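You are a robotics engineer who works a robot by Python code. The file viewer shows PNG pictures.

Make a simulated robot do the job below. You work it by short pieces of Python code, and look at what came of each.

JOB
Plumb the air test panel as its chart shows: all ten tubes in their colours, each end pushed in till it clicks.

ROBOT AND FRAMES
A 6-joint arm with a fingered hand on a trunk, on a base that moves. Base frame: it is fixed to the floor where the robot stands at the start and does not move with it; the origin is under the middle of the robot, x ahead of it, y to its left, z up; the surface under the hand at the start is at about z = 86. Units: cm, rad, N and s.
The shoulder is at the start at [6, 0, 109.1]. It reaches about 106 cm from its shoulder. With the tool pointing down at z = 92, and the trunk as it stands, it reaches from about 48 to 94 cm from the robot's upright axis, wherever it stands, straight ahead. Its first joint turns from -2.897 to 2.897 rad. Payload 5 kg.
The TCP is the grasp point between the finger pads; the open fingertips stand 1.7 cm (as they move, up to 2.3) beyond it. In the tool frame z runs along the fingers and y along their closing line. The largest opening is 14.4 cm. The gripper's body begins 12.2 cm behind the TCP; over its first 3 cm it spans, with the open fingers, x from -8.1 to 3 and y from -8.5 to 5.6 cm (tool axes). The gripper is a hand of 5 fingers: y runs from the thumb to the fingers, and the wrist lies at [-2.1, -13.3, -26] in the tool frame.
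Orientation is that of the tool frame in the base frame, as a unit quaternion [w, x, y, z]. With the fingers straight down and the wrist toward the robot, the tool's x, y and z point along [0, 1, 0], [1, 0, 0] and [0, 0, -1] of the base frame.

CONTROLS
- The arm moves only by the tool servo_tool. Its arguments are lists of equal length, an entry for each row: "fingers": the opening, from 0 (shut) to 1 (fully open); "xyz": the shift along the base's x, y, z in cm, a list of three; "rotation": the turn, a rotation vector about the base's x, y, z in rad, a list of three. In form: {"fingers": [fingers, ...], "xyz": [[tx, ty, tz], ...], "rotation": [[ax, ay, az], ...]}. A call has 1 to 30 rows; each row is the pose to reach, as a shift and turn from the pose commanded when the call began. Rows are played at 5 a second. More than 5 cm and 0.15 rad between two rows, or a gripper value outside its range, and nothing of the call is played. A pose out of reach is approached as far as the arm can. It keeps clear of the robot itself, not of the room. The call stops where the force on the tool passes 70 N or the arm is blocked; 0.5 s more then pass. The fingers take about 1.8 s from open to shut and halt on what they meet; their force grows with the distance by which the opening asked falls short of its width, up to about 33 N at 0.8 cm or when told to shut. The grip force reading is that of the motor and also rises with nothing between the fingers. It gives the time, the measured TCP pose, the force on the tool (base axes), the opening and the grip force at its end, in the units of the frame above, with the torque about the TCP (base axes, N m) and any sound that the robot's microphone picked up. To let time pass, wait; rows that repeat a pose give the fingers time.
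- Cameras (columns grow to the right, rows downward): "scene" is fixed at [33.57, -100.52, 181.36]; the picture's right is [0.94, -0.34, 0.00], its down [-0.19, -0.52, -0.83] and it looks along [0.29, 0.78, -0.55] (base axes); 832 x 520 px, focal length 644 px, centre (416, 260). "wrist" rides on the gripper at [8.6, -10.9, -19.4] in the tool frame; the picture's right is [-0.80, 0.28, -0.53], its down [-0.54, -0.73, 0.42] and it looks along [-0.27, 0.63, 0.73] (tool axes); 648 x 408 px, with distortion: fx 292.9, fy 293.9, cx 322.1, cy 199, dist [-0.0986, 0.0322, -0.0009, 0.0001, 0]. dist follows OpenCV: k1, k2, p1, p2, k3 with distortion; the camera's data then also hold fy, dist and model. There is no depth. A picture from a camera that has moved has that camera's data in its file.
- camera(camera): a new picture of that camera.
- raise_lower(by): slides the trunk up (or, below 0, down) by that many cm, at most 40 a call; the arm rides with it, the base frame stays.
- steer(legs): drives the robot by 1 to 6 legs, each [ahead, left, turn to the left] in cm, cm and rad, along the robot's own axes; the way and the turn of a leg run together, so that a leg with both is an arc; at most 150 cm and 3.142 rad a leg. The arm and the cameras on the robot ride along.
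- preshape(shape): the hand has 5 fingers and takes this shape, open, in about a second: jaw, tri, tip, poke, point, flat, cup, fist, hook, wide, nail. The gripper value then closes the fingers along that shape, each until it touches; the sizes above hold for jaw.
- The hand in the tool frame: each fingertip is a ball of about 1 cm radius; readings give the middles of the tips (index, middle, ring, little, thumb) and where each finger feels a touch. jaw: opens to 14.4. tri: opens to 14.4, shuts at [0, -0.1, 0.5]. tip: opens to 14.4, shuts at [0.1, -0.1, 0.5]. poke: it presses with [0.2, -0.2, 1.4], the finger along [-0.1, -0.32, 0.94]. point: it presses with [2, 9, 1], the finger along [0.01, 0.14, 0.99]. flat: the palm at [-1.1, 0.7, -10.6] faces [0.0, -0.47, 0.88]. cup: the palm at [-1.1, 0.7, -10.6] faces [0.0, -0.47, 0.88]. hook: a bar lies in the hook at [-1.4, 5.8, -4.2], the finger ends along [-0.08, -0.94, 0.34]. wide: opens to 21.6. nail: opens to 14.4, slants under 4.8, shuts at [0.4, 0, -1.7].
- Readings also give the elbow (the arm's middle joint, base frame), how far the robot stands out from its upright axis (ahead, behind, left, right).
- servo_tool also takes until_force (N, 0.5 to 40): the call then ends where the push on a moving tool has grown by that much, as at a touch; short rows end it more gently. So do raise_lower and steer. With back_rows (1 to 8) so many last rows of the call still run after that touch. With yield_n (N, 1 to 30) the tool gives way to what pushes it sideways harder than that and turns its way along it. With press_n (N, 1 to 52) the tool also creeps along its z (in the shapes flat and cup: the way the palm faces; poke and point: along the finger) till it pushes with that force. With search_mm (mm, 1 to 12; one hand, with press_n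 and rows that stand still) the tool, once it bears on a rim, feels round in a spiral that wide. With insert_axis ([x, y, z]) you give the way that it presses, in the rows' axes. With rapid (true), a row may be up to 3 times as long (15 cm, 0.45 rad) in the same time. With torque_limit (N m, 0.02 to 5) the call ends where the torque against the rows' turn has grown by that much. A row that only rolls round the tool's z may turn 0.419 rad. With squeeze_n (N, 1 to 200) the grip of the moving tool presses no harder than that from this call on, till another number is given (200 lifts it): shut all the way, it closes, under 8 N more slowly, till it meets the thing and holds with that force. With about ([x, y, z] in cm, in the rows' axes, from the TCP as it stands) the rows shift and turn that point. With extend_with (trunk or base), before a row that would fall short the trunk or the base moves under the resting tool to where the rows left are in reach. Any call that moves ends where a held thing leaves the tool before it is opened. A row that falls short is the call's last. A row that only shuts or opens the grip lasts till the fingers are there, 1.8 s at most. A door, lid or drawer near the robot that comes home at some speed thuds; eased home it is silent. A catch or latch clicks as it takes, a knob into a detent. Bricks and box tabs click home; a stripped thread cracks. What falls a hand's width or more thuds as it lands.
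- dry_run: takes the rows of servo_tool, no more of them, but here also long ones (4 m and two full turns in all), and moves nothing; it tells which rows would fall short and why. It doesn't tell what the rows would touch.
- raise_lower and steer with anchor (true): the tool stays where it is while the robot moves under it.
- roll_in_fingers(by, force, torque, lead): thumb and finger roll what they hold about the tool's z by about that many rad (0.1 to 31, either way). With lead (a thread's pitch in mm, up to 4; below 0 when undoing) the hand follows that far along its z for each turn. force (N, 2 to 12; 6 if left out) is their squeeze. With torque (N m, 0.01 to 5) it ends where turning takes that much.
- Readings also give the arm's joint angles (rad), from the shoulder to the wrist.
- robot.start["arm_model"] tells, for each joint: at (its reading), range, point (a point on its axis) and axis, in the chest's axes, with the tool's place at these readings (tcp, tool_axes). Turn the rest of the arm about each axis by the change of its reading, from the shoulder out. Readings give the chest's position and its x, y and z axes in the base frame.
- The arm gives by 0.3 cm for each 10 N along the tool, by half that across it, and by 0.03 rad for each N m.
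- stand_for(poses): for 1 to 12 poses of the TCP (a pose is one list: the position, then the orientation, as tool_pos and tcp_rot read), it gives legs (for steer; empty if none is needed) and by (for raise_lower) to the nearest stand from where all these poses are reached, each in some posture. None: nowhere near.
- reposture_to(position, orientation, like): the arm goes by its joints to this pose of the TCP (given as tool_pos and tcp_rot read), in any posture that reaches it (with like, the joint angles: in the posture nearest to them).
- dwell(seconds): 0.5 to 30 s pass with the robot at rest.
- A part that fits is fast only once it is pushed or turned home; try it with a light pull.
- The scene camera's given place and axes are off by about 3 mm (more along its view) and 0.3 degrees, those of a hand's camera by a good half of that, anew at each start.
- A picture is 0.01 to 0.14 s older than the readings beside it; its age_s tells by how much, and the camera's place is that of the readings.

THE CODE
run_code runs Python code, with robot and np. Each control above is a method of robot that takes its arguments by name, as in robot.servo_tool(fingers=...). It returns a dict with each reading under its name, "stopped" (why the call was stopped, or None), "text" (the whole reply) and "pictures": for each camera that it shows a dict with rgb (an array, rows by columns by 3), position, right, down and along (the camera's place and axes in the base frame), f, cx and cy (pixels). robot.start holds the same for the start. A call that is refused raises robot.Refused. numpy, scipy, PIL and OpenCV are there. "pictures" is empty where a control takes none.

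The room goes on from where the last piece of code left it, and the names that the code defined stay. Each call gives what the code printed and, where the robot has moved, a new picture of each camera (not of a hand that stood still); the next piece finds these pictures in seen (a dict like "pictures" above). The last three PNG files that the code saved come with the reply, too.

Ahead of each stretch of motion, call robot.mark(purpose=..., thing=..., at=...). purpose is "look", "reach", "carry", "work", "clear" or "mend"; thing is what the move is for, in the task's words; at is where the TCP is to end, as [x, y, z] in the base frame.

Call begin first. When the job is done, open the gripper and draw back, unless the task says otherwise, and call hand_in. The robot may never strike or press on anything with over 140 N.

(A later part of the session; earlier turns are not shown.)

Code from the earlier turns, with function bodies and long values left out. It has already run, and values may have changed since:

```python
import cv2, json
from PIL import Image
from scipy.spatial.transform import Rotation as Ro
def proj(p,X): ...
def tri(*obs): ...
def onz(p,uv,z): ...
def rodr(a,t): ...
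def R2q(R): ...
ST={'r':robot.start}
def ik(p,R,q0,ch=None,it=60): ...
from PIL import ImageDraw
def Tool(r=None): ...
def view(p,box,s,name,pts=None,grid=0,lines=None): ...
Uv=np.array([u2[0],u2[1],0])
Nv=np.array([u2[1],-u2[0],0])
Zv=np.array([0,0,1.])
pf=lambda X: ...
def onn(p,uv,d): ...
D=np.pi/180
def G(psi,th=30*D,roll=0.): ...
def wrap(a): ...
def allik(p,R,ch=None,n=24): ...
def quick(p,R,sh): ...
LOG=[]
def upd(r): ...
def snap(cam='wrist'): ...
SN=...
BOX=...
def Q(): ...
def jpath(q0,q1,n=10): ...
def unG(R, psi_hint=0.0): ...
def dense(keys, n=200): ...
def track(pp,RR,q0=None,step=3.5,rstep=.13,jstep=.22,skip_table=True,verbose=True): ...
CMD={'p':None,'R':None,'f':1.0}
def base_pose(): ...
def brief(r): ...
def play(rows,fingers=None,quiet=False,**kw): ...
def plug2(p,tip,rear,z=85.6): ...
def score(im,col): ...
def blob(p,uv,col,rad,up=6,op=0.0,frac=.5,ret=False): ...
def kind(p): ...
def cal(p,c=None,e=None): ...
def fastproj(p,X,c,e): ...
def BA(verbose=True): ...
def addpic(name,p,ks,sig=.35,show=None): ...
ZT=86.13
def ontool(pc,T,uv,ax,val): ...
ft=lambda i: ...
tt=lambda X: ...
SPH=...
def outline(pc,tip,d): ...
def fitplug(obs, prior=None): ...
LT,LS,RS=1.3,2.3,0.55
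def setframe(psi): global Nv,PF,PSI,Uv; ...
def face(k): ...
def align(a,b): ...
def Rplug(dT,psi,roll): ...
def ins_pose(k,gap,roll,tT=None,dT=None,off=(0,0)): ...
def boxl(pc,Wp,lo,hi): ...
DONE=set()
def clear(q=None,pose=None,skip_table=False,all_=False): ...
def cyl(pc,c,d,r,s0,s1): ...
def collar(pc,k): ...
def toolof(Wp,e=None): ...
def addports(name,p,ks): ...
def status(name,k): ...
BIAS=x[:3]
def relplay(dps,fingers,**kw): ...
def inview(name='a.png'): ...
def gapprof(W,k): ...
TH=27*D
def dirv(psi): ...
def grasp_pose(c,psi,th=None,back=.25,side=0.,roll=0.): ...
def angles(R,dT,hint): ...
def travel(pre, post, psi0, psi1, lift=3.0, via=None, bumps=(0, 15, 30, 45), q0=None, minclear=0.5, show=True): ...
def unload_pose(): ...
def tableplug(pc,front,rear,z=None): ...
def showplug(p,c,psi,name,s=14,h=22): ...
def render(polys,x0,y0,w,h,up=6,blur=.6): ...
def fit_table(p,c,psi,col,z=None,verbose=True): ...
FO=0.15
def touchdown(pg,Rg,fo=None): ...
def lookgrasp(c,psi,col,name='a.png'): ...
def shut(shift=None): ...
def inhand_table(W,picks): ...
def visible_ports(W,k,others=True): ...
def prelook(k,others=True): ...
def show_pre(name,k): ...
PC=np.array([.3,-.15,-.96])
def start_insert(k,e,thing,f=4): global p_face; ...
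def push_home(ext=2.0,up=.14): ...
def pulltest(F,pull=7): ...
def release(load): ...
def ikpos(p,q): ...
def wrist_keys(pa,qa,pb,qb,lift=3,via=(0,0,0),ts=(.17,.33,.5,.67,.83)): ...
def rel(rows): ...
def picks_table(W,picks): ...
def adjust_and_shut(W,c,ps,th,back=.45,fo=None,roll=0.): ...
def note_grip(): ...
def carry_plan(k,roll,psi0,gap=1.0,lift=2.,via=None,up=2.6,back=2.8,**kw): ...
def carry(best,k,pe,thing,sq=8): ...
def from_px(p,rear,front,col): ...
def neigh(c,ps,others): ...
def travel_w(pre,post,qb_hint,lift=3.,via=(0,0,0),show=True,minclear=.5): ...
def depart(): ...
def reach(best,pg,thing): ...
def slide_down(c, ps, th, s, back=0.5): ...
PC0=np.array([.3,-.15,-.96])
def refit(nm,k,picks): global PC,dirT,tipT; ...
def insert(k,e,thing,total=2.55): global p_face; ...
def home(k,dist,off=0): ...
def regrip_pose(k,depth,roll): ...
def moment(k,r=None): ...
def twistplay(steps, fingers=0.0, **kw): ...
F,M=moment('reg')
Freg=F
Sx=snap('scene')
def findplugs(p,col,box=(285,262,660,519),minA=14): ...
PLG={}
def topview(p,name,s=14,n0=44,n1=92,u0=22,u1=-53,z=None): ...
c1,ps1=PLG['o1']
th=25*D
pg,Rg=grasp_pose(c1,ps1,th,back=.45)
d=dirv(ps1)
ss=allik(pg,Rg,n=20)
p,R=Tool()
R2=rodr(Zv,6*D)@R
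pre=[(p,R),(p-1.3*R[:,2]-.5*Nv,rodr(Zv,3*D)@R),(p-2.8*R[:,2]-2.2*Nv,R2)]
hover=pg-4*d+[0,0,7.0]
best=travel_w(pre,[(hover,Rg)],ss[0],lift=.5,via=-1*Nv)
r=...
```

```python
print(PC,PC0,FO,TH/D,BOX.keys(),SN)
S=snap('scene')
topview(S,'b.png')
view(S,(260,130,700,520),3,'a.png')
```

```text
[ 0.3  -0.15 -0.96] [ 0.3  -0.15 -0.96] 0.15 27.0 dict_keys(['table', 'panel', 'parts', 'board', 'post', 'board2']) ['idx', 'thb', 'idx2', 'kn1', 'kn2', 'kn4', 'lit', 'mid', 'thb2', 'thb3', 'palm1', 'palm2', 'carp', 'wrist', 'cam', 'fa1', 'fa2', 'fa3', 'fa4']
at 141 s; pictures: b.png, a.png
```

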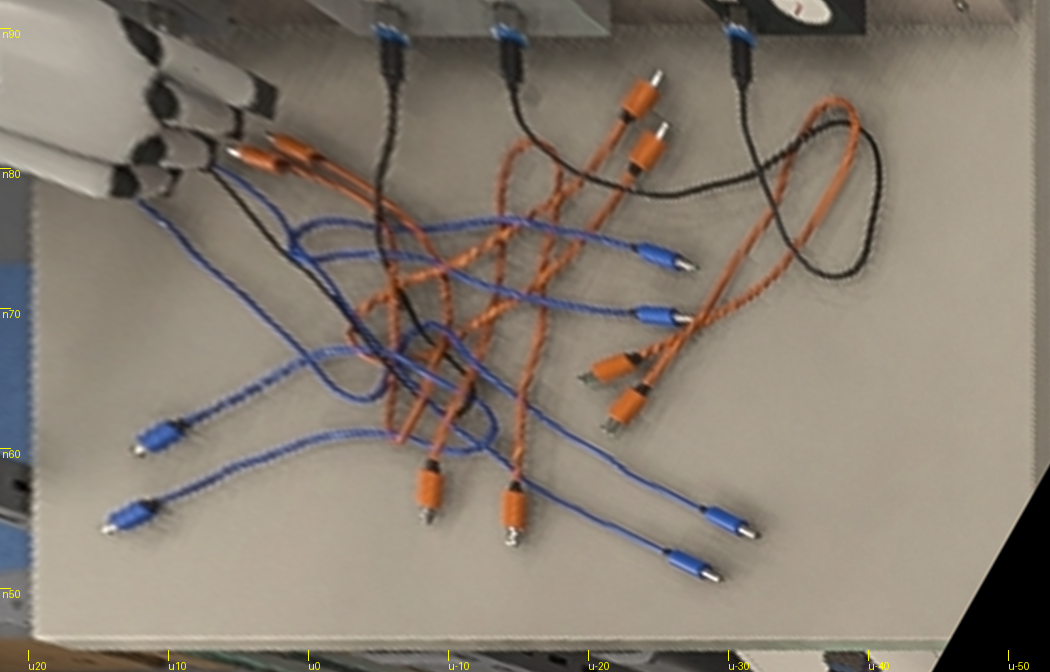

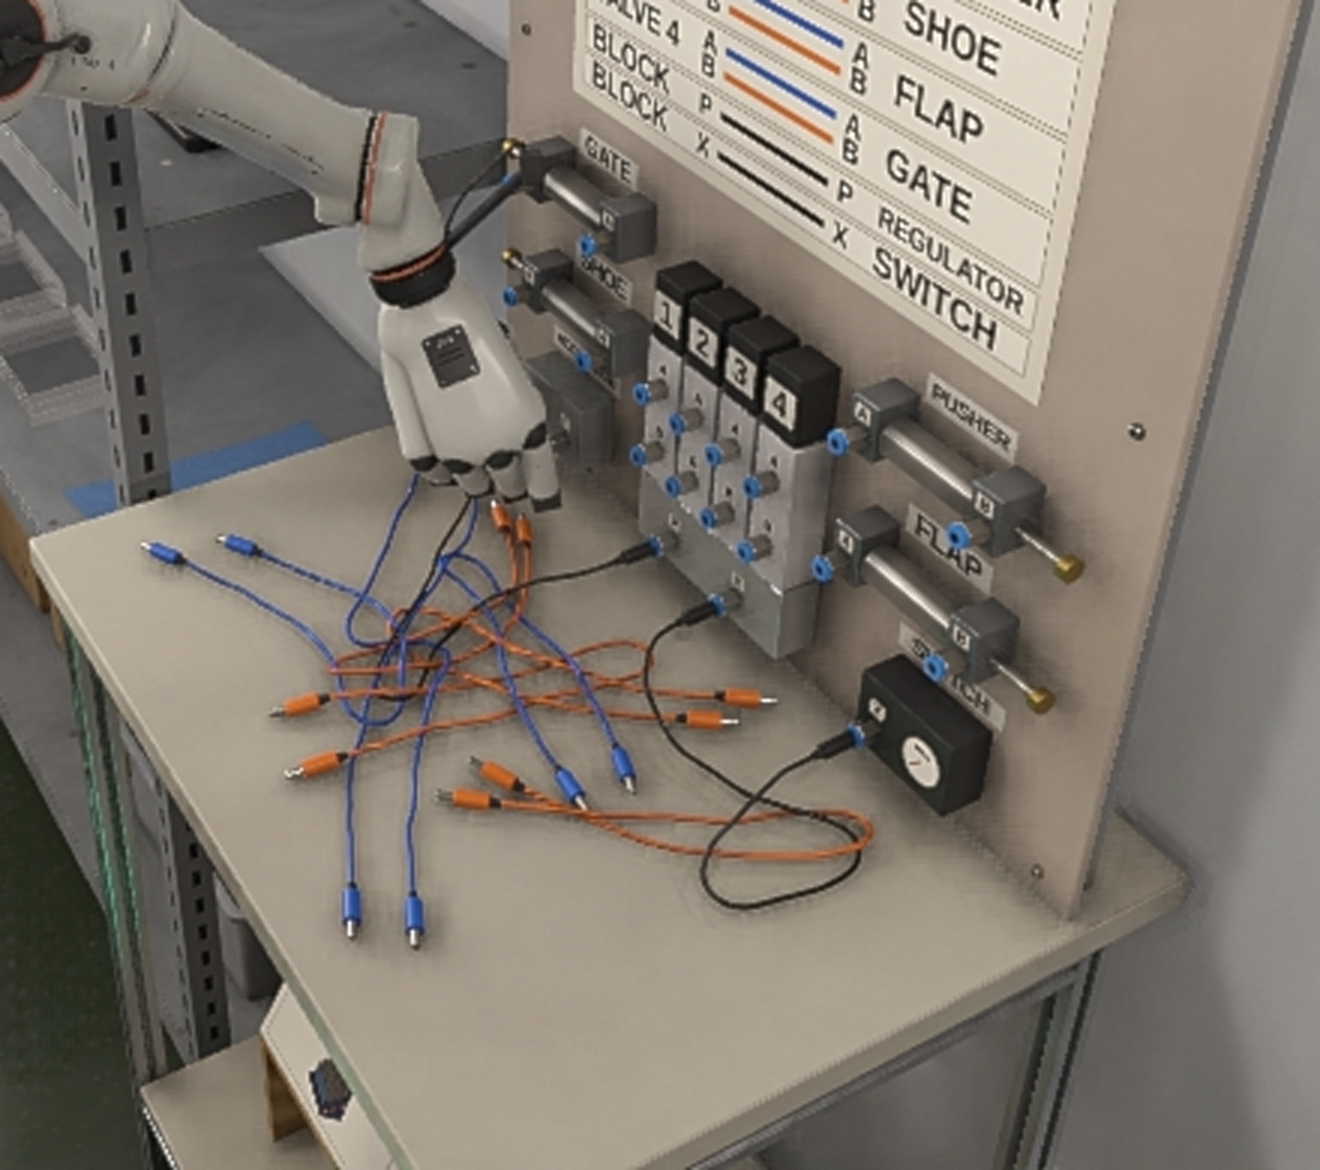

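```python
print(pf(c1),ps1/D,th/D,pf(pg),pf(hover),ss)
print([ (pf(p).round(2)) for p,R in pre])
def travel_w(pre,post,qb_hint,lift=3.,via=(0,0,0),show=True,minclear=.5,minlim=.01):
    q=Q()
    for p,R in pre: q=ik(p,R,q)[0]
    qb=ik(*post[0],qb_hint)[0]
    mk=wrist_keys(pre[-1][0],q,post[0][0],qb,lift=lift,via=np.array(via,float))
    rows,info=track(*dense(pre+[(a,b) for a,b,c in mk]+post,240),verbose=show)
    good=info['ok'] and info['lim']>minlim and info['clear'][0]>=minclear and np.abs(info['qend']-ik(*post[-1],qb)[0]).max()<.05
    return (rows,info) if good else None
best=travel_w(pre,[(hover,Rg)],ss[0],lift=.5,via=-1*Nv,minlim=-.01)
q=Q()
for p,R in best[0]:
    q=ik(p,R,q)[0]; print(pf(p).round(1),pf(p+R@PC).round(1),q.round(2),clear(q))
print(clear(ik(pg,Rg,q)[0],skip_table=True,all_=True))
```

```text
[80.46  3.27 86.7 ] 72.96698598562118 25.0 [80.28  2.83 85.67] [78.49 -0.75 92.67] [array([-0.38,  0.64,  0.  ,  1.98,  0.52, -0.3 ,  0.42]), array([-0.38,  0.64,  0.  ,  1.99, -2.77,  0.3 , -2.87])]
[array([83.99,  4.47, 90.43]), array([82.9 ,  4.1 , 91.53]), array([80.51,  3.68, 92.79])]
{'ok': True, 'n': 15, 'lim': 0.0, 'minj6': 0.18, 'clear': (0.6, 'parts:cam'), 'qend': array([-0.31,  0.43,  0.  ,  2.09,  0.47, -0.18,  0.35])}
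[82.9  4.1 91.5] [82.8  3.9 92.5] [-0.54  0.68  0.    1.58  2.84 -0.94 -0.22] (0.5, 'reg:idx')
[80.4  3.6 92.8] [80.3  3.3 93.8] [-0.54  0.59  0.    1.7   2.8  -0.88 -0.27] (2.3, 'reg:idx')
[79.9  3.3 93. ] [79.8  3.1 94. ] [-0.55  0.56  0.    1.77  2.64 -0.83 -0.24] (2.9, 'reg:idx')
[79.7  3.  93. ] [79.5  2.9 94. ] [-0.57  0.54  0.    1.83  2.46 -0.79 -0.18] (3.1, 'reg:idx')
[79.4  2.7 93.1] [79.2  2.6 94.1] [-0.58  0.52  0.    1.89  2.28 -0.73 -0.13] (3.5, 'reg:idx')
[79.   2.3 93.2] [78.8  2.2 94.2] [-0.57  0.49  0.    1.96  2.09 -0.68 -0.07] (3.9, 'reg:idx')
[78.8  1.9 93.2] [78.5  1.9 94.2] [-0.55  0.47  0.    2.02  1.89 -0.61 -0.03] (4.2, 'reg:idx')
[78.5  1.6 93.2] [78.3  1.5 94.2] [-0.52  0.45  0.    2.07  1.69 -0.55  0.03] (4.5, 'reg:idx')
[78.4  1.2 93.2] [78.1  1.1 94.2] [-0.49  0.44  0.    2.1   1.49 -0.49  0.08] (4.7, 'reg:idx')
[78.3  0.8 93.2] [78.   0.7 94.1] [-0.45  0.43  0.    2.13  1.29 -0.43  0.13] (4.9, 'reg:idx')
[78.3  0.4 93.1] [78.   0.3 94.1] [-0.41  0.42  0.    2.14  1.09 -0.37  0.19] (4.5, '1B:kn1')
[78.3  0.  93. ] [78.  -0.1 94. ] [-0.37  0.42  0.    2.13  0.89 -0.31  0.24] (4.0, '1B:kn1')
[78.3 -0.3 92.8] [78.1 -0.4 93.8] [-0.34  0.42  0.    2.12  0.68 -0.25  0.3 ] (3.5, '1B:kn1')
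[78.4 -0.6 92.7] [78.2 -0.7 93.7] [-0.32  0.43  0.    2.1   0.54 -0.2   0.33] (3.2, '1B:kn1')
[78.5 -0.8 92.7] [78.3 -0.8 93.7] [-0.31  0.43  0.    2.09  0.47 -0.18  0.35] (3.1, '1B:kn1')
[(1.3, 'table:thb2'), (1.6, 'parts:kn1'), (2.6, 'P:kn4'), (3.1, 'reg:idx2')]
at 141 s; pictures: none, as the robot has not moved
```

```python
r=reach(best,pg,'orange tube end (for valve 2 B)')
W=snap();W['tool']=toolof(W)
c1n,ps1n=fit_table(W,c1,ps1,'orange')
c2,ps2=PLG['o2']; c2n,ps2n=fit_table(W,c2,ps2,'orange')
pc=cal(W)
view(W,(200,120,520,340),4,'a.png',None,20,outline(pc,c1n+(LT+LS/2)*dirv(ps1n),dirv(ps1n))+outline(pc,c2n+(LT+LS/2)*dirv(ps2n),dirv(ps2n)))
neigh(c1n,ps1n,{'o2':(c2n,ps2n)})
```

```text
t=144.7 pos=[77.53, 12.19, 92.9] F=[-0.2, -0.2, -0.4] T=[-0.02, -0.01, -0.03] w=2.18 g=0.0 q=[-0.314, 0.428, 0.0, 2.086, 0.614, -0.166, 0.211] stop=None | joints allow a turn about the tool's z of: [0.0, 0.0]
plug [78.8  16.51 86.7 ] nuz [80.44  3.31 86.7 ] psi 73.9 corr 0.671
plug [79.98 14.03 86.7 ] nuz [81.2   0.67 86.7 ] psi 73.0 corr 0.928
o2 ahead,left of: tip [0.4, -1.9] front [-0.9, -1.8] rear [-3.2, -1.8]
at 145 s; pictures: scene, wrist, a.png
```

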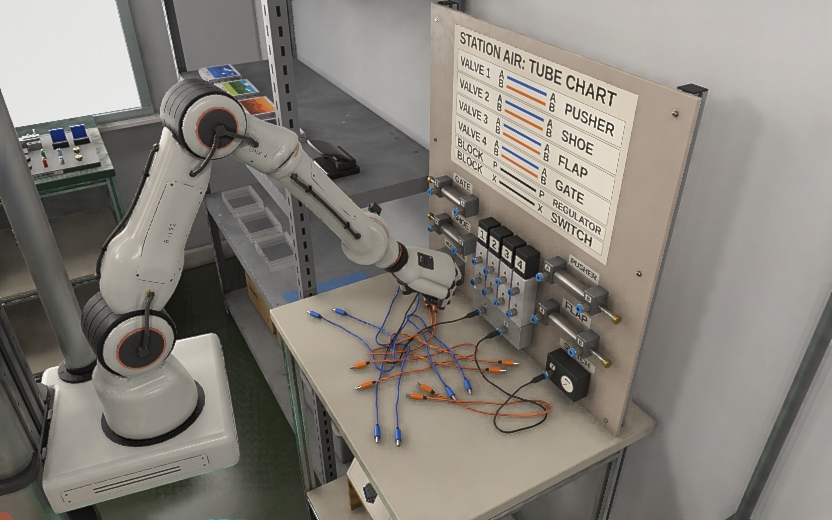

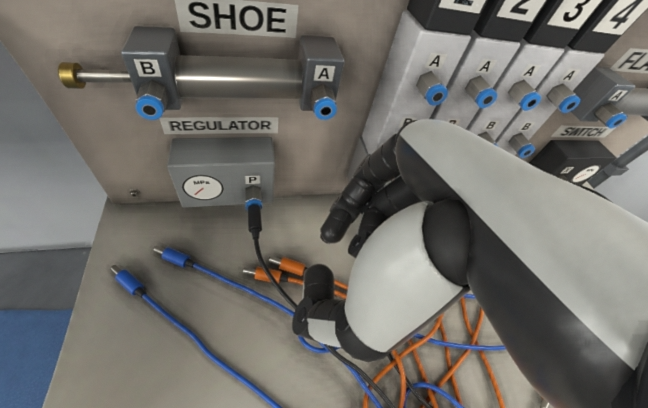

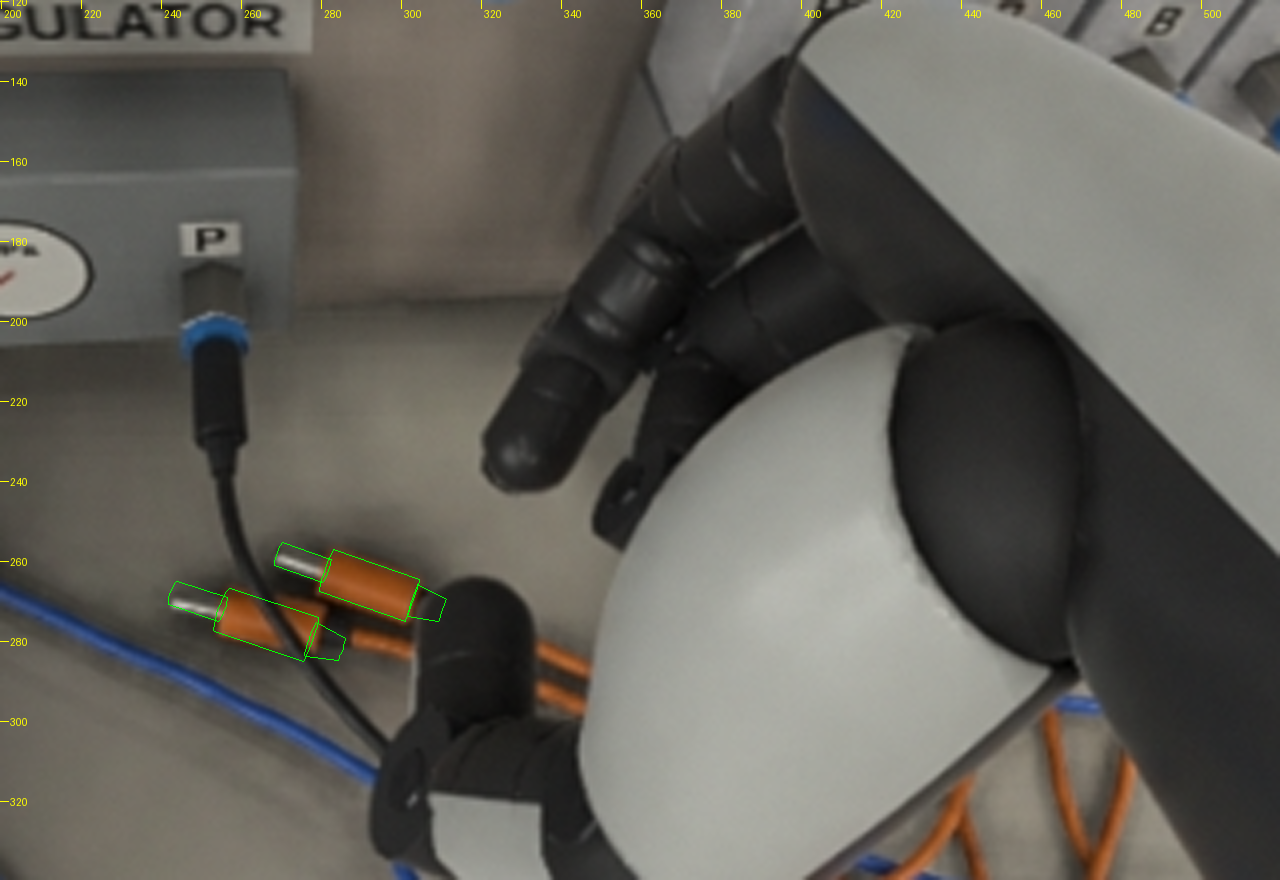

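```python
view(W,(225,240,325,310),12,'a.png',None,10)
c,ps=picks_table(W,[(0,(243,269.5)),(LT,(256,272.3)),(4.4,(287.5,279))])
d=dirv(ps);l=np.cross(Zv,d)
for uv in [(220,276),(260,296),(290,313)]:
    X=onz(pc,uv,ZT+.2); print('blue',(X-c)@d,(X-c)@l)
neigh(c,ps,{'o2':(c2n,ps2n)})
print(ST['r']['fingertips']); p,R=Tool(); print(Ro.from_matrix(R@Rg.T).as_rotvec()/D, p-hover)
# black tube in 3D from two views
S=seen['scene']
view(S,(380,270,500,380),9,'b.png',None,10)
```

```text
plug [78.9  16.39 86.7 ] psi 80.7 scale 1.02
blue 4.498797476880608 1.0078545270508974
blue 0.20917166858594216 2.0880084630095017
blue -2.9214882010637933 3.080907875459697
o2 ahead,left of: tip [0.3, -1.8] front [-1.0, -1.6] rear [-3.3, -1.3]
[[0.28, 2.21, -1.5], [-1.36, -0.57, -6.69], [-3.5, -0.93, -7.91], [-5.2, -1.19, -8.77], [0.35, -2.24, -1.67]]
[-0.41  0.38 -0.56] [-0.02  0.    0.23]
at 145 s; pictures: a.png, b.png
```

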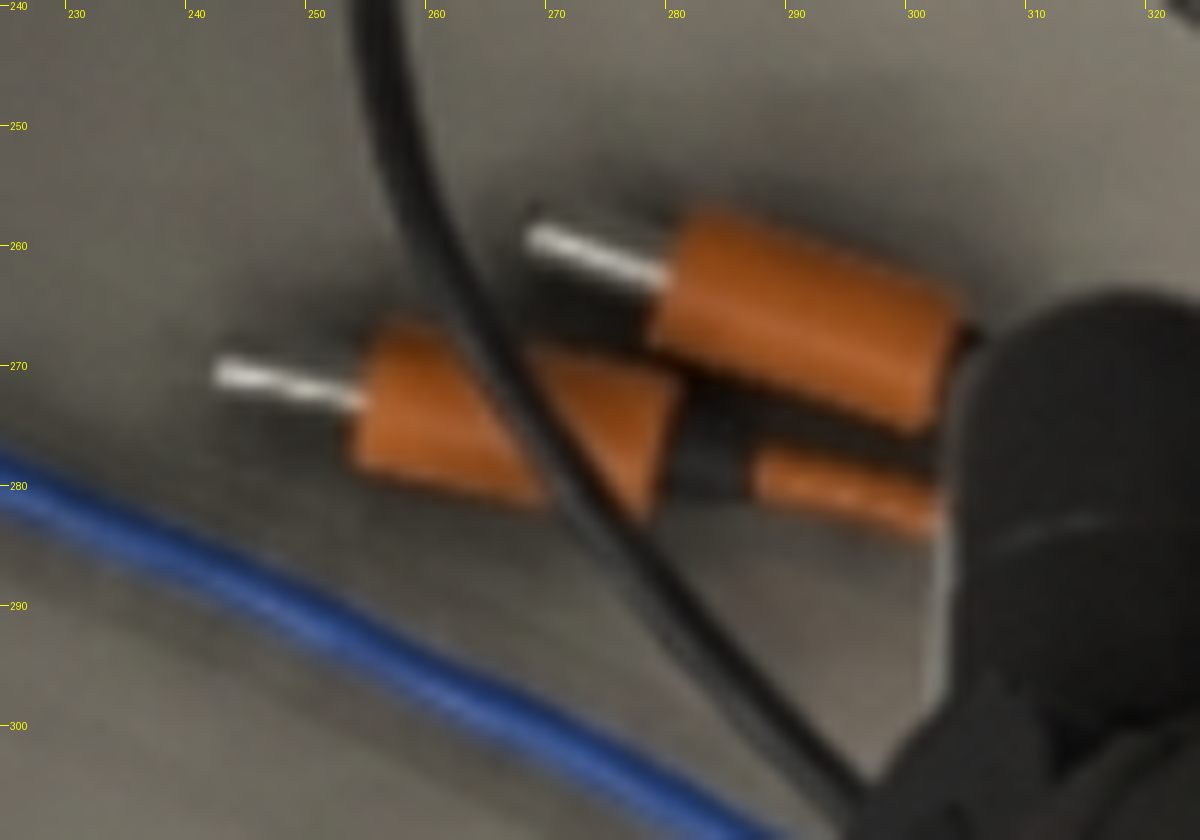

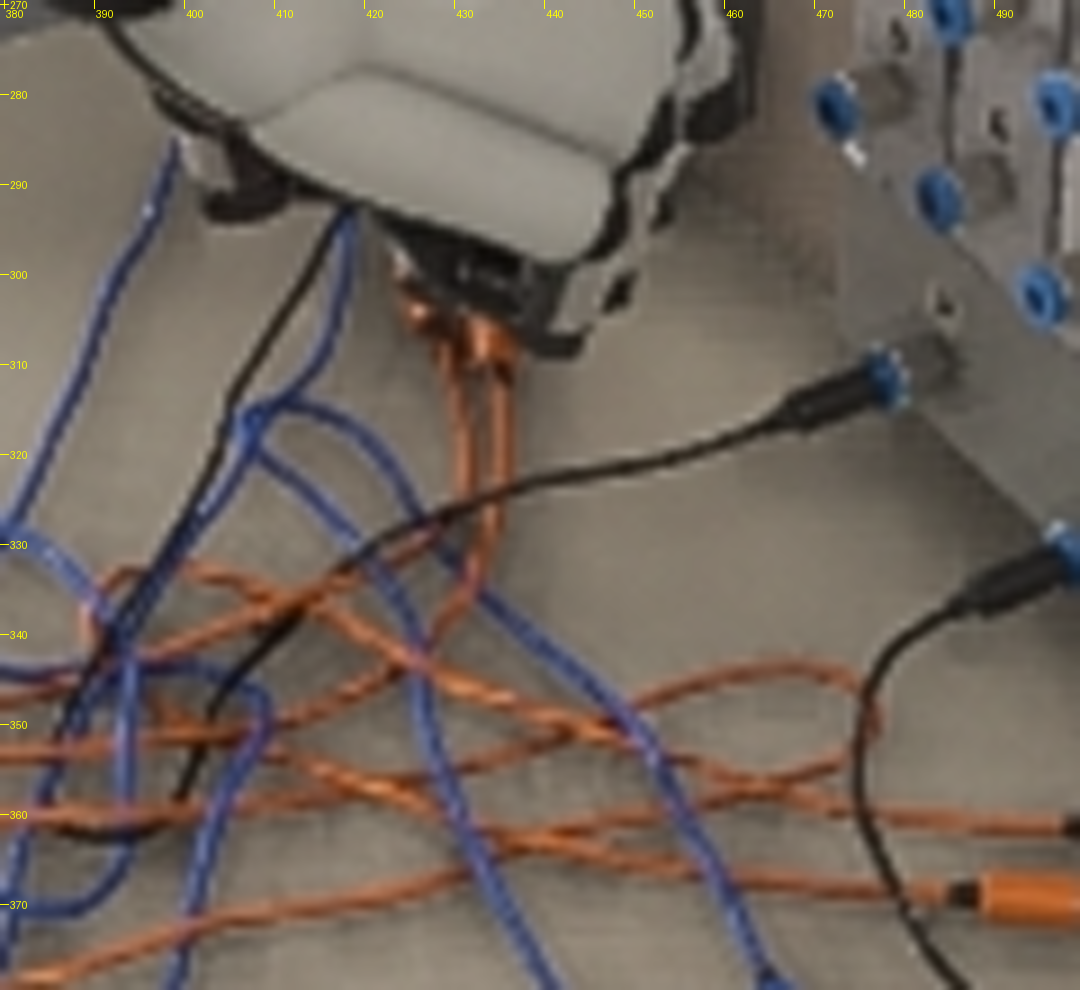

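```python
def curve3d(p1,uv1,p2,uv2,zs=np.arange(86.2,116,.05)):
    a=cal(p1);b=cal(p2);uv2=np.array(uv2,float)
    dd=np.vstack([np.linspace(uv2[i],uv2[i+1],40) for i in range(len(uv2)-1)]);out=[]
    for uv in uv1:
        X0=onz(a,uv,zs[0]);X1=onz(a,uv,zs[0]+1);X=X0+(zs-zs[0])[:,None]*(X1-X0)
        X=X[((X-a['position'])@a['along'])>3]
        P_=proj(b,X);e=np.linalg.norm(P_[:,None]-dd[None],axis=2).min(1);i=e.argmin();out.append(X[i]);print(uv,pf(X[i]).round(1),'%.1f'%e[i])
    return np.array(out)
Xb=curve3d(W,[(256,240),(260,257),(270,276),(280,291),(296,308),(335,355),(360,378),(385,400)],S,[(440,270),(418,293),(410,305),(405,315),(402,324),(398,331),(393,339),(388,347),(384,360)])
c,ps=picks_table(W,[(LT,(254.8,272.2)),(3.6,(280,277)),(4.4,(287.3,279))])
d=dirv(ps);l=np.cross(Zv,d)
print('tube ahead,left,up',np.c_[(Xb-c)@d,(Xb-c)@l,Xb[:,2]-ZT].round(1))
pg,Rg=grasp_pose(c,ps,th,back=.5)
for nme,s in zip(SN,SPH):
    X=pg+BIAS+Rg@s[:3]; print(nme,np.round([(X-c)@d,(X-c)@l,X[2]-ZT,s[3]],1))
p,R=Tool();print('now',(p-pg)@d,(p-pg)@l,(p-pg)[2])
```

```text
(256, 240) [81.7  4.1 91.7] 0.1
(260, 257) [80.4  3.8 91.1] 0.2
(270, 276) [78.7  3.1 90.7] 0.2
(280, 291) [77.5  2.4 90.4] 0.1
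(296, 308) [75.9  1.3 90.4] 0.1
(335, 355) [72.1 -1.5 89.2] 0.1
(360, 378) [70.2 -3.3 88.3] 0.0
(385, 400) [68.3 -5.  88.3] 0.1
plug [78.91 16.4  86.7 ] psi 81.1 scale 1.06
tube ahead,left,up [[  1.2  -0.8   5.6]
 [  0.6   0.3   5. ]
 [ -0.6   1.7   4.6]
 [ -1.7   2.7   4.3]
 [ -3.3   3.8   4.3]
 [ -7.1   6.5   3.1]
 [ -9.4   7.8   2.2]
 [-11.6   9.1   2.2]]
idx [-0.8 -1.8  1.1  1. ]
thb [-1.   1.4  1.4  1. ]
idx2 [-1.5 -3.4  2.7  1.1]
kn1 [-2.8 -4.6  7.2  2. ]
kn2 [-6.5 -4.2  5.6  2.2]
kn4 [-10.5  -3.6   5.9   1.8]
lit [-8.5 -3.3  2.1  1.1]
mid [-3.4 -2.7  2.8  1.1]
thb2 [-1.7  4.7  1.9  1.2]
thb3 [-3.3  5.8  8.2  2.5]
palm1 [-5.9  1.8 11.4  3.4]
palm2 [-10.4   1.8   9.2   3.2]
carp [-9.8  6.8 15.   4.5]
wrist [-13.3  13.2  22.2   5.8]
cam [-0.8 11.  21.2  1.6]
now -3.8668313002454804 0.7287674262361059 7.230512295425953
at 145 s; pictures: none, as the robot has not moved
```

```python
c1,ps1=c.copy(),ps-2*D
pg,Rg=grasp_pose(c1,ps1,th,back=.5);d=dirv(ps1);l=np.cross(Zv,d)
p,R=Tool()
keys=[(p,R),(pg-3.5*d-.3*l+[0,0,4.4],G(ps1-5*D,th)),(pg-2.4*d-.3*l+[0,0,2.2],G(ps1-3*D,th)),(pg+.2*l+[0,0,1.5],Rg)]
rows,info=track(*dense(keys),step=2.2)
q=Q()
for p_,R_ in rows: q=ik(p_,R_,q)[0];print(q.round(2),clear(q,all_=True))
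if info['ok'] and info['clear'][0]>.4:
    CMD['p']=None;r=play(rows,FO,until_force=6)
    W,cc,pss=lookgrasp(c1,ps1,'orange')
```

```text
{'ok': True, 'n': 6, 'lim': 0.48, 'minj6': 0.17, 'clear': (1.3, 'parts:kn1'), 'qend': array([-0.34,  0.61,  0.  ,  1.99,  0.11, -0.25,  0.69])}
[-0.31  0.45  0.    2.08  0.53 -0.18  0.29] [(2.7, '1B:kn1'), (3.1, 'parts:kn1'), (3.2, 'shoeA:kn1'), (3.9, '1A:kn1')]
[-0.3   0.49  0.    2.06  0.35 -0.21  0.47] [(2.2, '1B:kn1'), (2.5, 'parts:kn1'), (2.8, 'P:lit'), (3.7, 'shoeA:kn1')]
[-0.3   0.54  0.    2.04  0.23 -0.24  0.59] [(2.1, 'parts:kn1'), (2.4, 'P:lit'), (2.7, '1B:kn1'), (3.9, 'table:idx')]
[-0.31  0.58  0.    2.02  0.16 -0.26  0.65] [(1.6, 'P:kn4'), (1.7, 'parts:kn1'), (2.6, 'table:idx'), (3.6, 'reg:idx')]
[-0.33  0.6   0.    2.    0.12 -0.25  0.68] [(1.4, 'parts:kn1'), (1.8, 'P:kn4'), (2.2, 'table:idx'), (2.7, 'reg:idx2')]
[-0.34  0.61  0.    1.99  0.11 -0.25  0.69] [(1.3, 'parts:kn1'), (2.1, 'P:kn4'), (2.1, 'reg:idx2'), (2.2, 'table:idx')]
t=148.6 pos=[78.74, 15.97, 87.14] F=[-0.2, -0.9, 0.2] T=[-0.03, 0.0, 0.05] w=2.19 g=0.0 q=[-0.333, 0.607, 0.0, 1.991, 0.08, -0.257, 0.714] stop=None | joints allow a turn about the tool's z of: [0.0, -4.538]
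plug [79.69 16.4  86.7 ] nuz [81.3   3.05 86.7 ] psi 61.8 corr 0.722
plug centre in tool [0.27 0.79 0.67] dir [0.86 0.3  0.41]
at 149 s; pictures: scene, wrist, a.png
```

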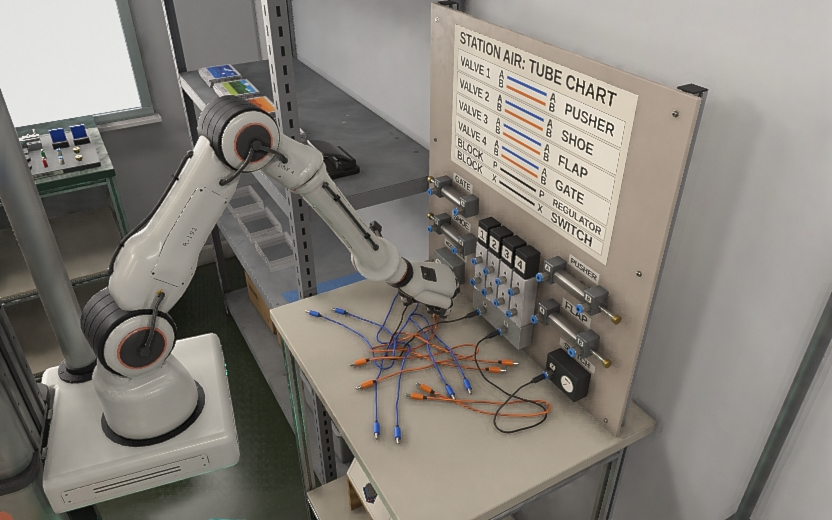

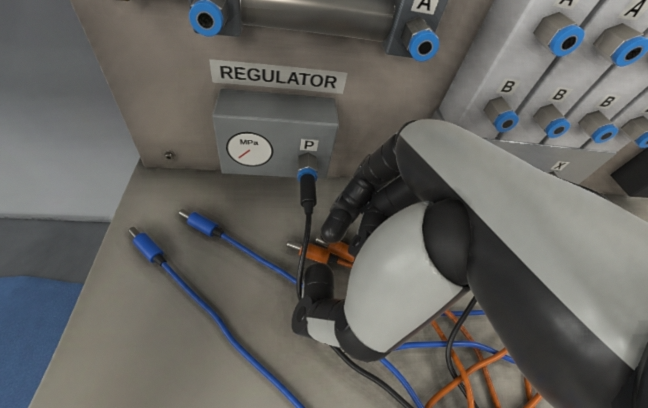

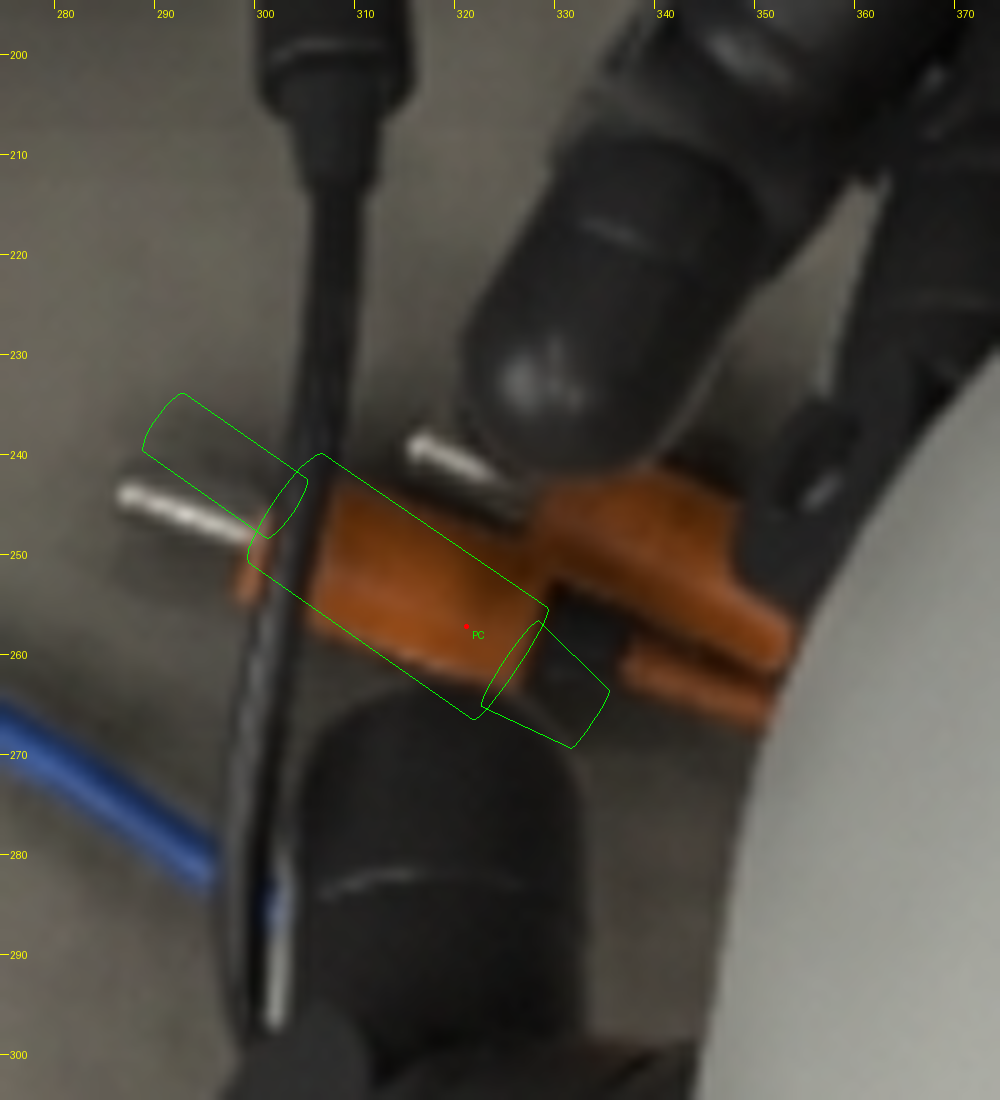

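```python
c,ps=picks_table(W,[(0,(286,244.5)),(LT,(300,249)),(3.6,(327.5,257.5)),(4.4,(337,260.5))]);print(pf(c))
Wprev=[p for k,p in LOG if k=='wrist'][-2]
for a,b in [((242.5,270.5),(286,244)),((254.8,272.2),(300,249)),((287.3,279),(337,260.5)),((268.7,259),(315.5,238.8))]:
    X=tri((cal(Wprev),a),(cal(W),b));print(X, pf(X[0]) if isinstance(X,tuple) else pf(X))
S=seen['scene'];view(S,(380,270,500,380),9,'b.png',None,10)
view(W,(230,150,420,380),5,'a.png',None,10)
```

```text
plug [79.66 16.42 86.7 ] psi 81.2 scale 1.02
[81.28  3.08 86.7 ]
(array([77.25, 18.44, 91.59]), [0.2, 0.2]) [79.23  5.47 91.59]
(array([77.59, 17.5 , 90.61]), [0.19, 0.19]) [79.41  4.49 90.61]
(array([77.57, 14.73, 89.72]), [0.26, 0.26]) [78.94  1.76 89.72]
(array([79.76, 16.47, 88.71]), [0.14, 0.14]) [81.38  3.12 88.71]
at 149 s; pictures: b.png, a.png
```

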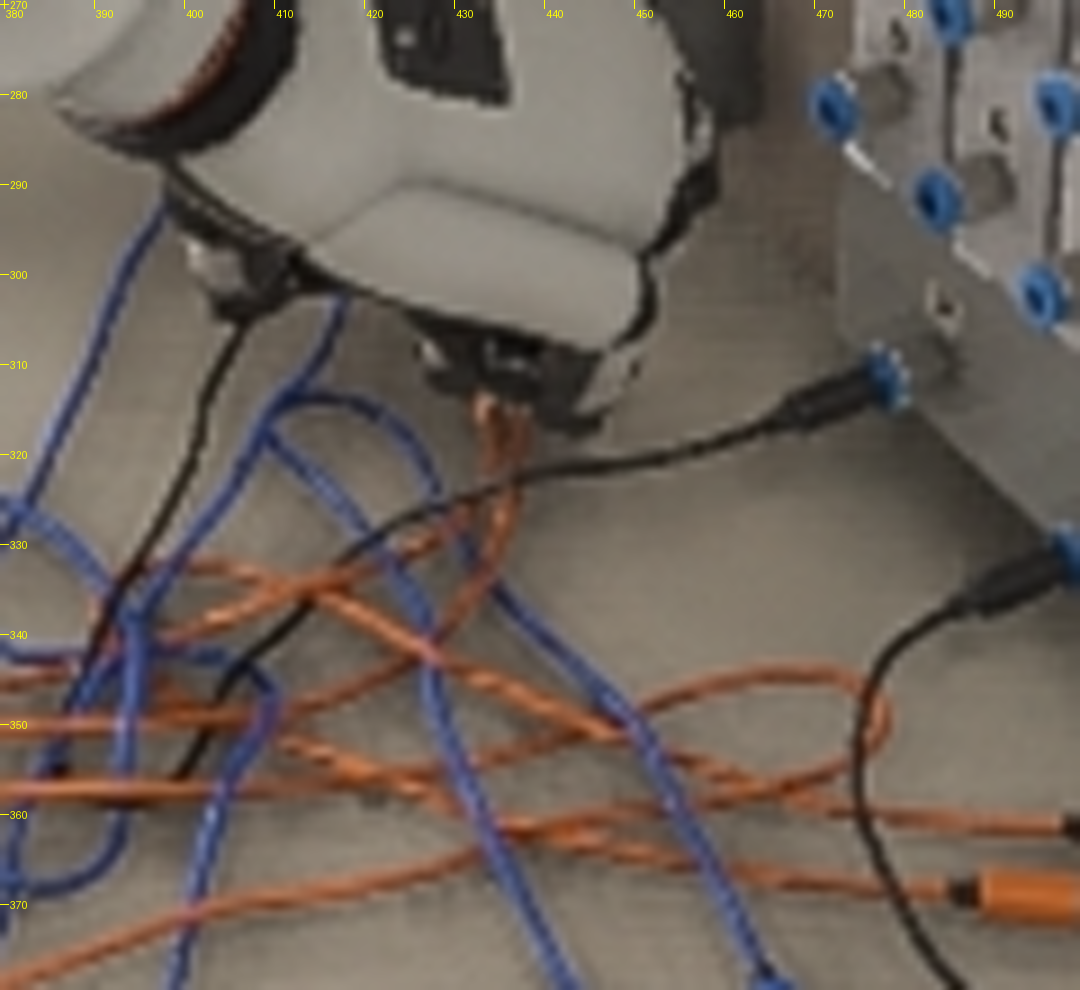

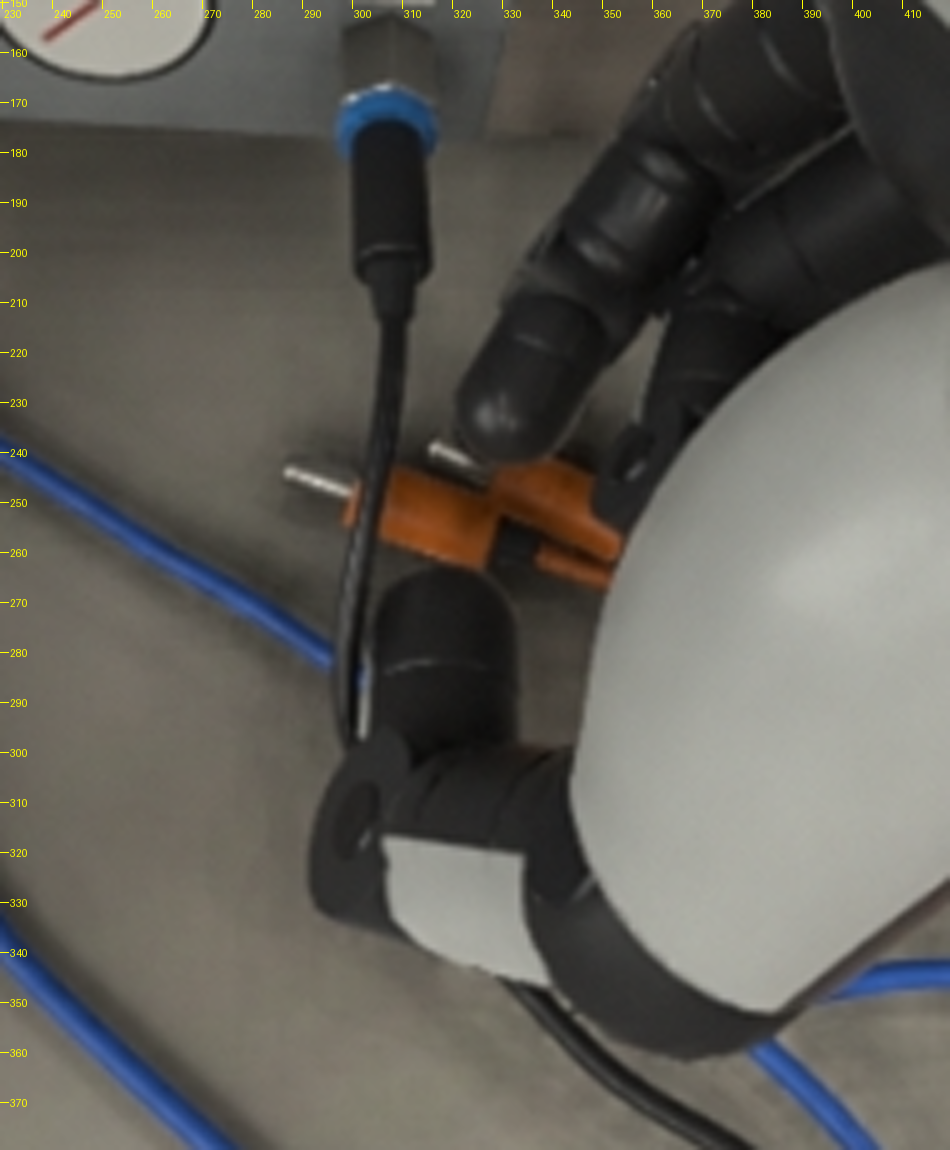

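```python
c1,ps1=c.copy(),ps
c2,ps2=picks_table(W,[(0,(315,239.5)),(LT,(329,245.5)),(3.6,(354,256.5))])
neigh(c1,ps1,{'o2':(c2,ps2)})
pc=cal(W);d=dirv(ps1);l=np.cross(Zv,d)
for uv in [(232,239),(262,259),(295,281),(380,357),(400,385)]:
    X=onz(pc,uv,ZT+.2); print('blue',np.round([(X-c1)@d,(X-c1)@l],2))
P0,R0=toolof(W)
for t in ST['r']['fingertips']:
    X=P0+R0@np.array(t);print(np.round([(X-c1)@d,(X-c1)@l,X[2]-ZT],2))
pg,Rg=grasp_pose(c1,ps1,th,back=.5);print(clear(ik(pg,Rg,Q())[0],all_=True,skip_table=True))
```

```text
plug [80.31 14.13 86.7 ] psi 73.8 scale 1.00
o2 ahead,left of: tip [0.3, -1.3] front [-1.0, -1.1] rear [-3.3, -0.8]
blue [6.94 0.86]
blue [3.9  1.73]
blue [0.78 2.65]
blue [-6.77  6.25]
blue [-8.44  7.67]
[-0.97 -1.42  2.55]
[-4.57  1.49  6.54]
[-7.02  1.93  6.74]
[-8.91  2.24  6.79]
[-0.99  2.93  2.83]
[(0.2, 'parts:kn1'), (1.1, 'P:kn4'), (1.3, 'table:thb2'), (2.6, 'reg:kn1')]
at 149 s; pictures: none, as the robot has not moved
```

```python
p,R=Tool();d2=dirv(ps2);l2=np.cross(Zv,d2)
pg,Rg=grasp_pose(c1,ps1-2*D,th,back=.5)
R2=G(ps1-6*D,th)
rows=[(p+.55*d+.1*l+[0,0,-.1],R),(p+.9*d+.2*l+[0,0,-.4],R),(p+.8*d+.2*l+[0,0,-.63],R),(p-.1*d2+.2*l+[0,0,-.64],R),(p-1.1*d2+.15*l+[0,0,-.64],G(ps1-4*D,th)),(p-1.9*d2+.1*l+[0,0,-.64],R2),(p-2.1*d2+.05*l+[0,0,-.64],R2)]
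rows2=[(p-1.4*d2-.2*l+[0,0,-.45],R2),(pg-.4*d+.1*l+[0,0,1.05],Rg),(pg+[0,0,1.0],Rg)]
q=Q()
for p_,R_ in rows+rows2: q=ik(p_,R_,q)[0];print(clear(q,all_=True,skip_table=True))
robot.mark(purpose='reach',thing='orange tube end (for valve 2 B)',at=pg.tolist())
CMD['p']=None;r=play(rows+rows2,FO,until_force=6)
W=snap();W['tool']=toolof(W);view(W,(275,200,385,300),10,'a.png',None,10)
```

```text
[(1.1, 'parts:kn1'), (1.6, 'reg:idx2'), (2.4, 'P:kn4'), (2.6, 'table:thb2')]
[(1.1, 'parts:kn1'), (1.5, 'reg:idx2'), (2.3, 'table:thb2'), (2.6, 'P:kn4')]
[(1.1, 'parts:kn1'), (1.7, 'reg:idx2'), (2.1, 'table:thb2'), (2.5, 'P:kn4')]
[(1.4, 'parts:kn1'), (1.9, 'P:kn4'), (2.1, 'table:thb2'), (2.4, 'reg:idx2')]
[(1.9, 'P:kn4'), (1.9, 'parts:kn1'), (2.1, 'table:thb2'), (3.3, 'reg:idx2')]
[(2.1, 'P:kn4'), (2.1, 'table:thb2'), (2.3, 'parts:kn1'), (4.0, 'reg:idx2')]
[(2.1, 'P:kn4'), (2.1, 'table:thb2'), (2.4, 'parts:kn1'), (4.2, 'reg:idx2')]
[(1.8, 'parts:kn1'), (1.9, 'P:kn4'), (2.3, 'table:thb2'), (3.6, 'reg:idx2')]
[(0.5, 'parts:kn1'), (1.2, 'P:kn4'), (2.3, 'table:thb2'), (2.8, 'reg:idx2')]
[(0.3, 'parts:kn1'), (1.4, 'P:kn4'), (2.3, 'table:thb2'), (2.5, 'reg:idx2')]
t=152.0 pos=[79.47, 15.83, 86.62] F=[-0.7, -0.8, 0.1] T=[0.02, -0.03, 0.03] w=2.08 g=0.0 q=[-0.333, 0.63, 0.0, 1.958, 0.113, -0.234, 0.668] stop=None | joints allow a turn about the tool's z of: [0.0, -4.538]
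at 152 s; pictures: scene, wrist, a.png
```

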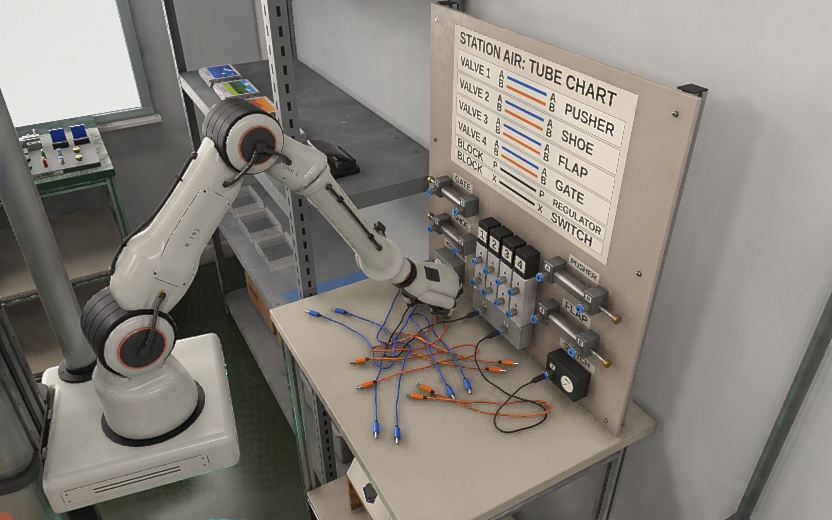

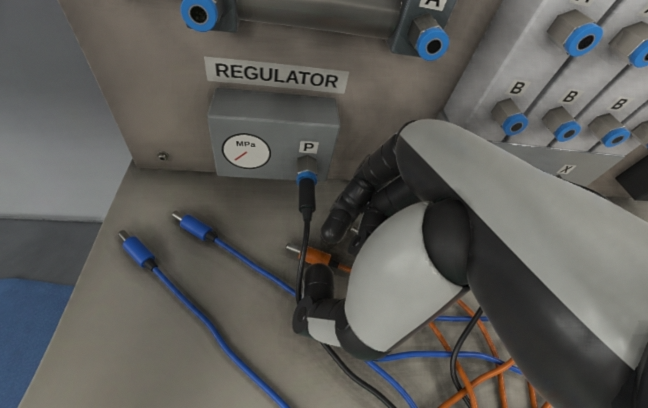

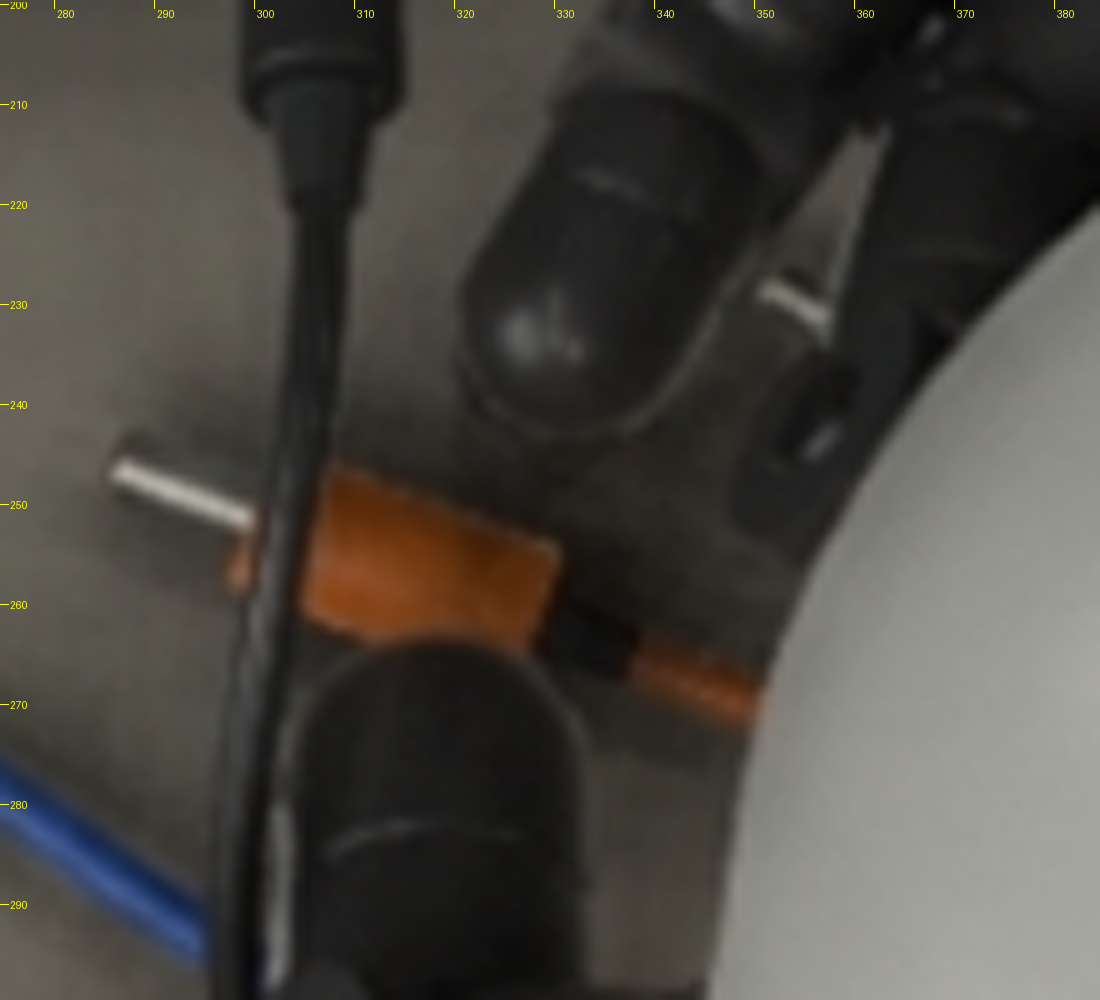

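```python
c1,ps1=picks_table(W,[(0,(285.5,247.3)),(LT,(299.8,252)),(3.6,(329,261.3)),(4.4,(338.3,265))])
pg,Rg=grasp_pose(c1,ps1-1*D,th,back=.47);print(pg-Tool()[0])
r=touchdown(pg,Rg);print(r['fingertips'])
W=snap();W['tool']=toolof(W);pc=cal(W);d=dirv(ps1);view(W,(265,210,385,310),10,'a.png',None,10,outline(pc,c1+(LT+LS/2)*d,d))
```

```text
plug [79.88 16.31 86.7 ] psi 80.2 scale 1.03
[ 0.34  0.01 -0.95]
t=153.9 pos=[79.81, 15.9, 85.7] F=[0.9, 0.3, 1.0] T=[0.06, 0.13, -0.02] w=2.08 g=0.2 q=[-0.33, 0.653, 0.0, 1.946, 0.103, -0.244, 0.682] stop=stopped in row 6: the force on the tool changed by as much as was asked; the commanded pose now lies on the row's line, as far along as the tool got | joints allow a turn about the tool's z of: [0.0, -4.538] | stopped in row 6: the force on the tool changed by as much as was asked; the commanded pose now lies on the row's line, as far along as the tool got
[[0.32, 2.15, -1.63], [-1.36, -0.57, -6.69], [-3.5, -0.93, -7.91], [-5.2, -1.19, -8.77], [0.31, -2.07, -1.77]]
at 154 s; pictures: scene, wrist, a.png
```

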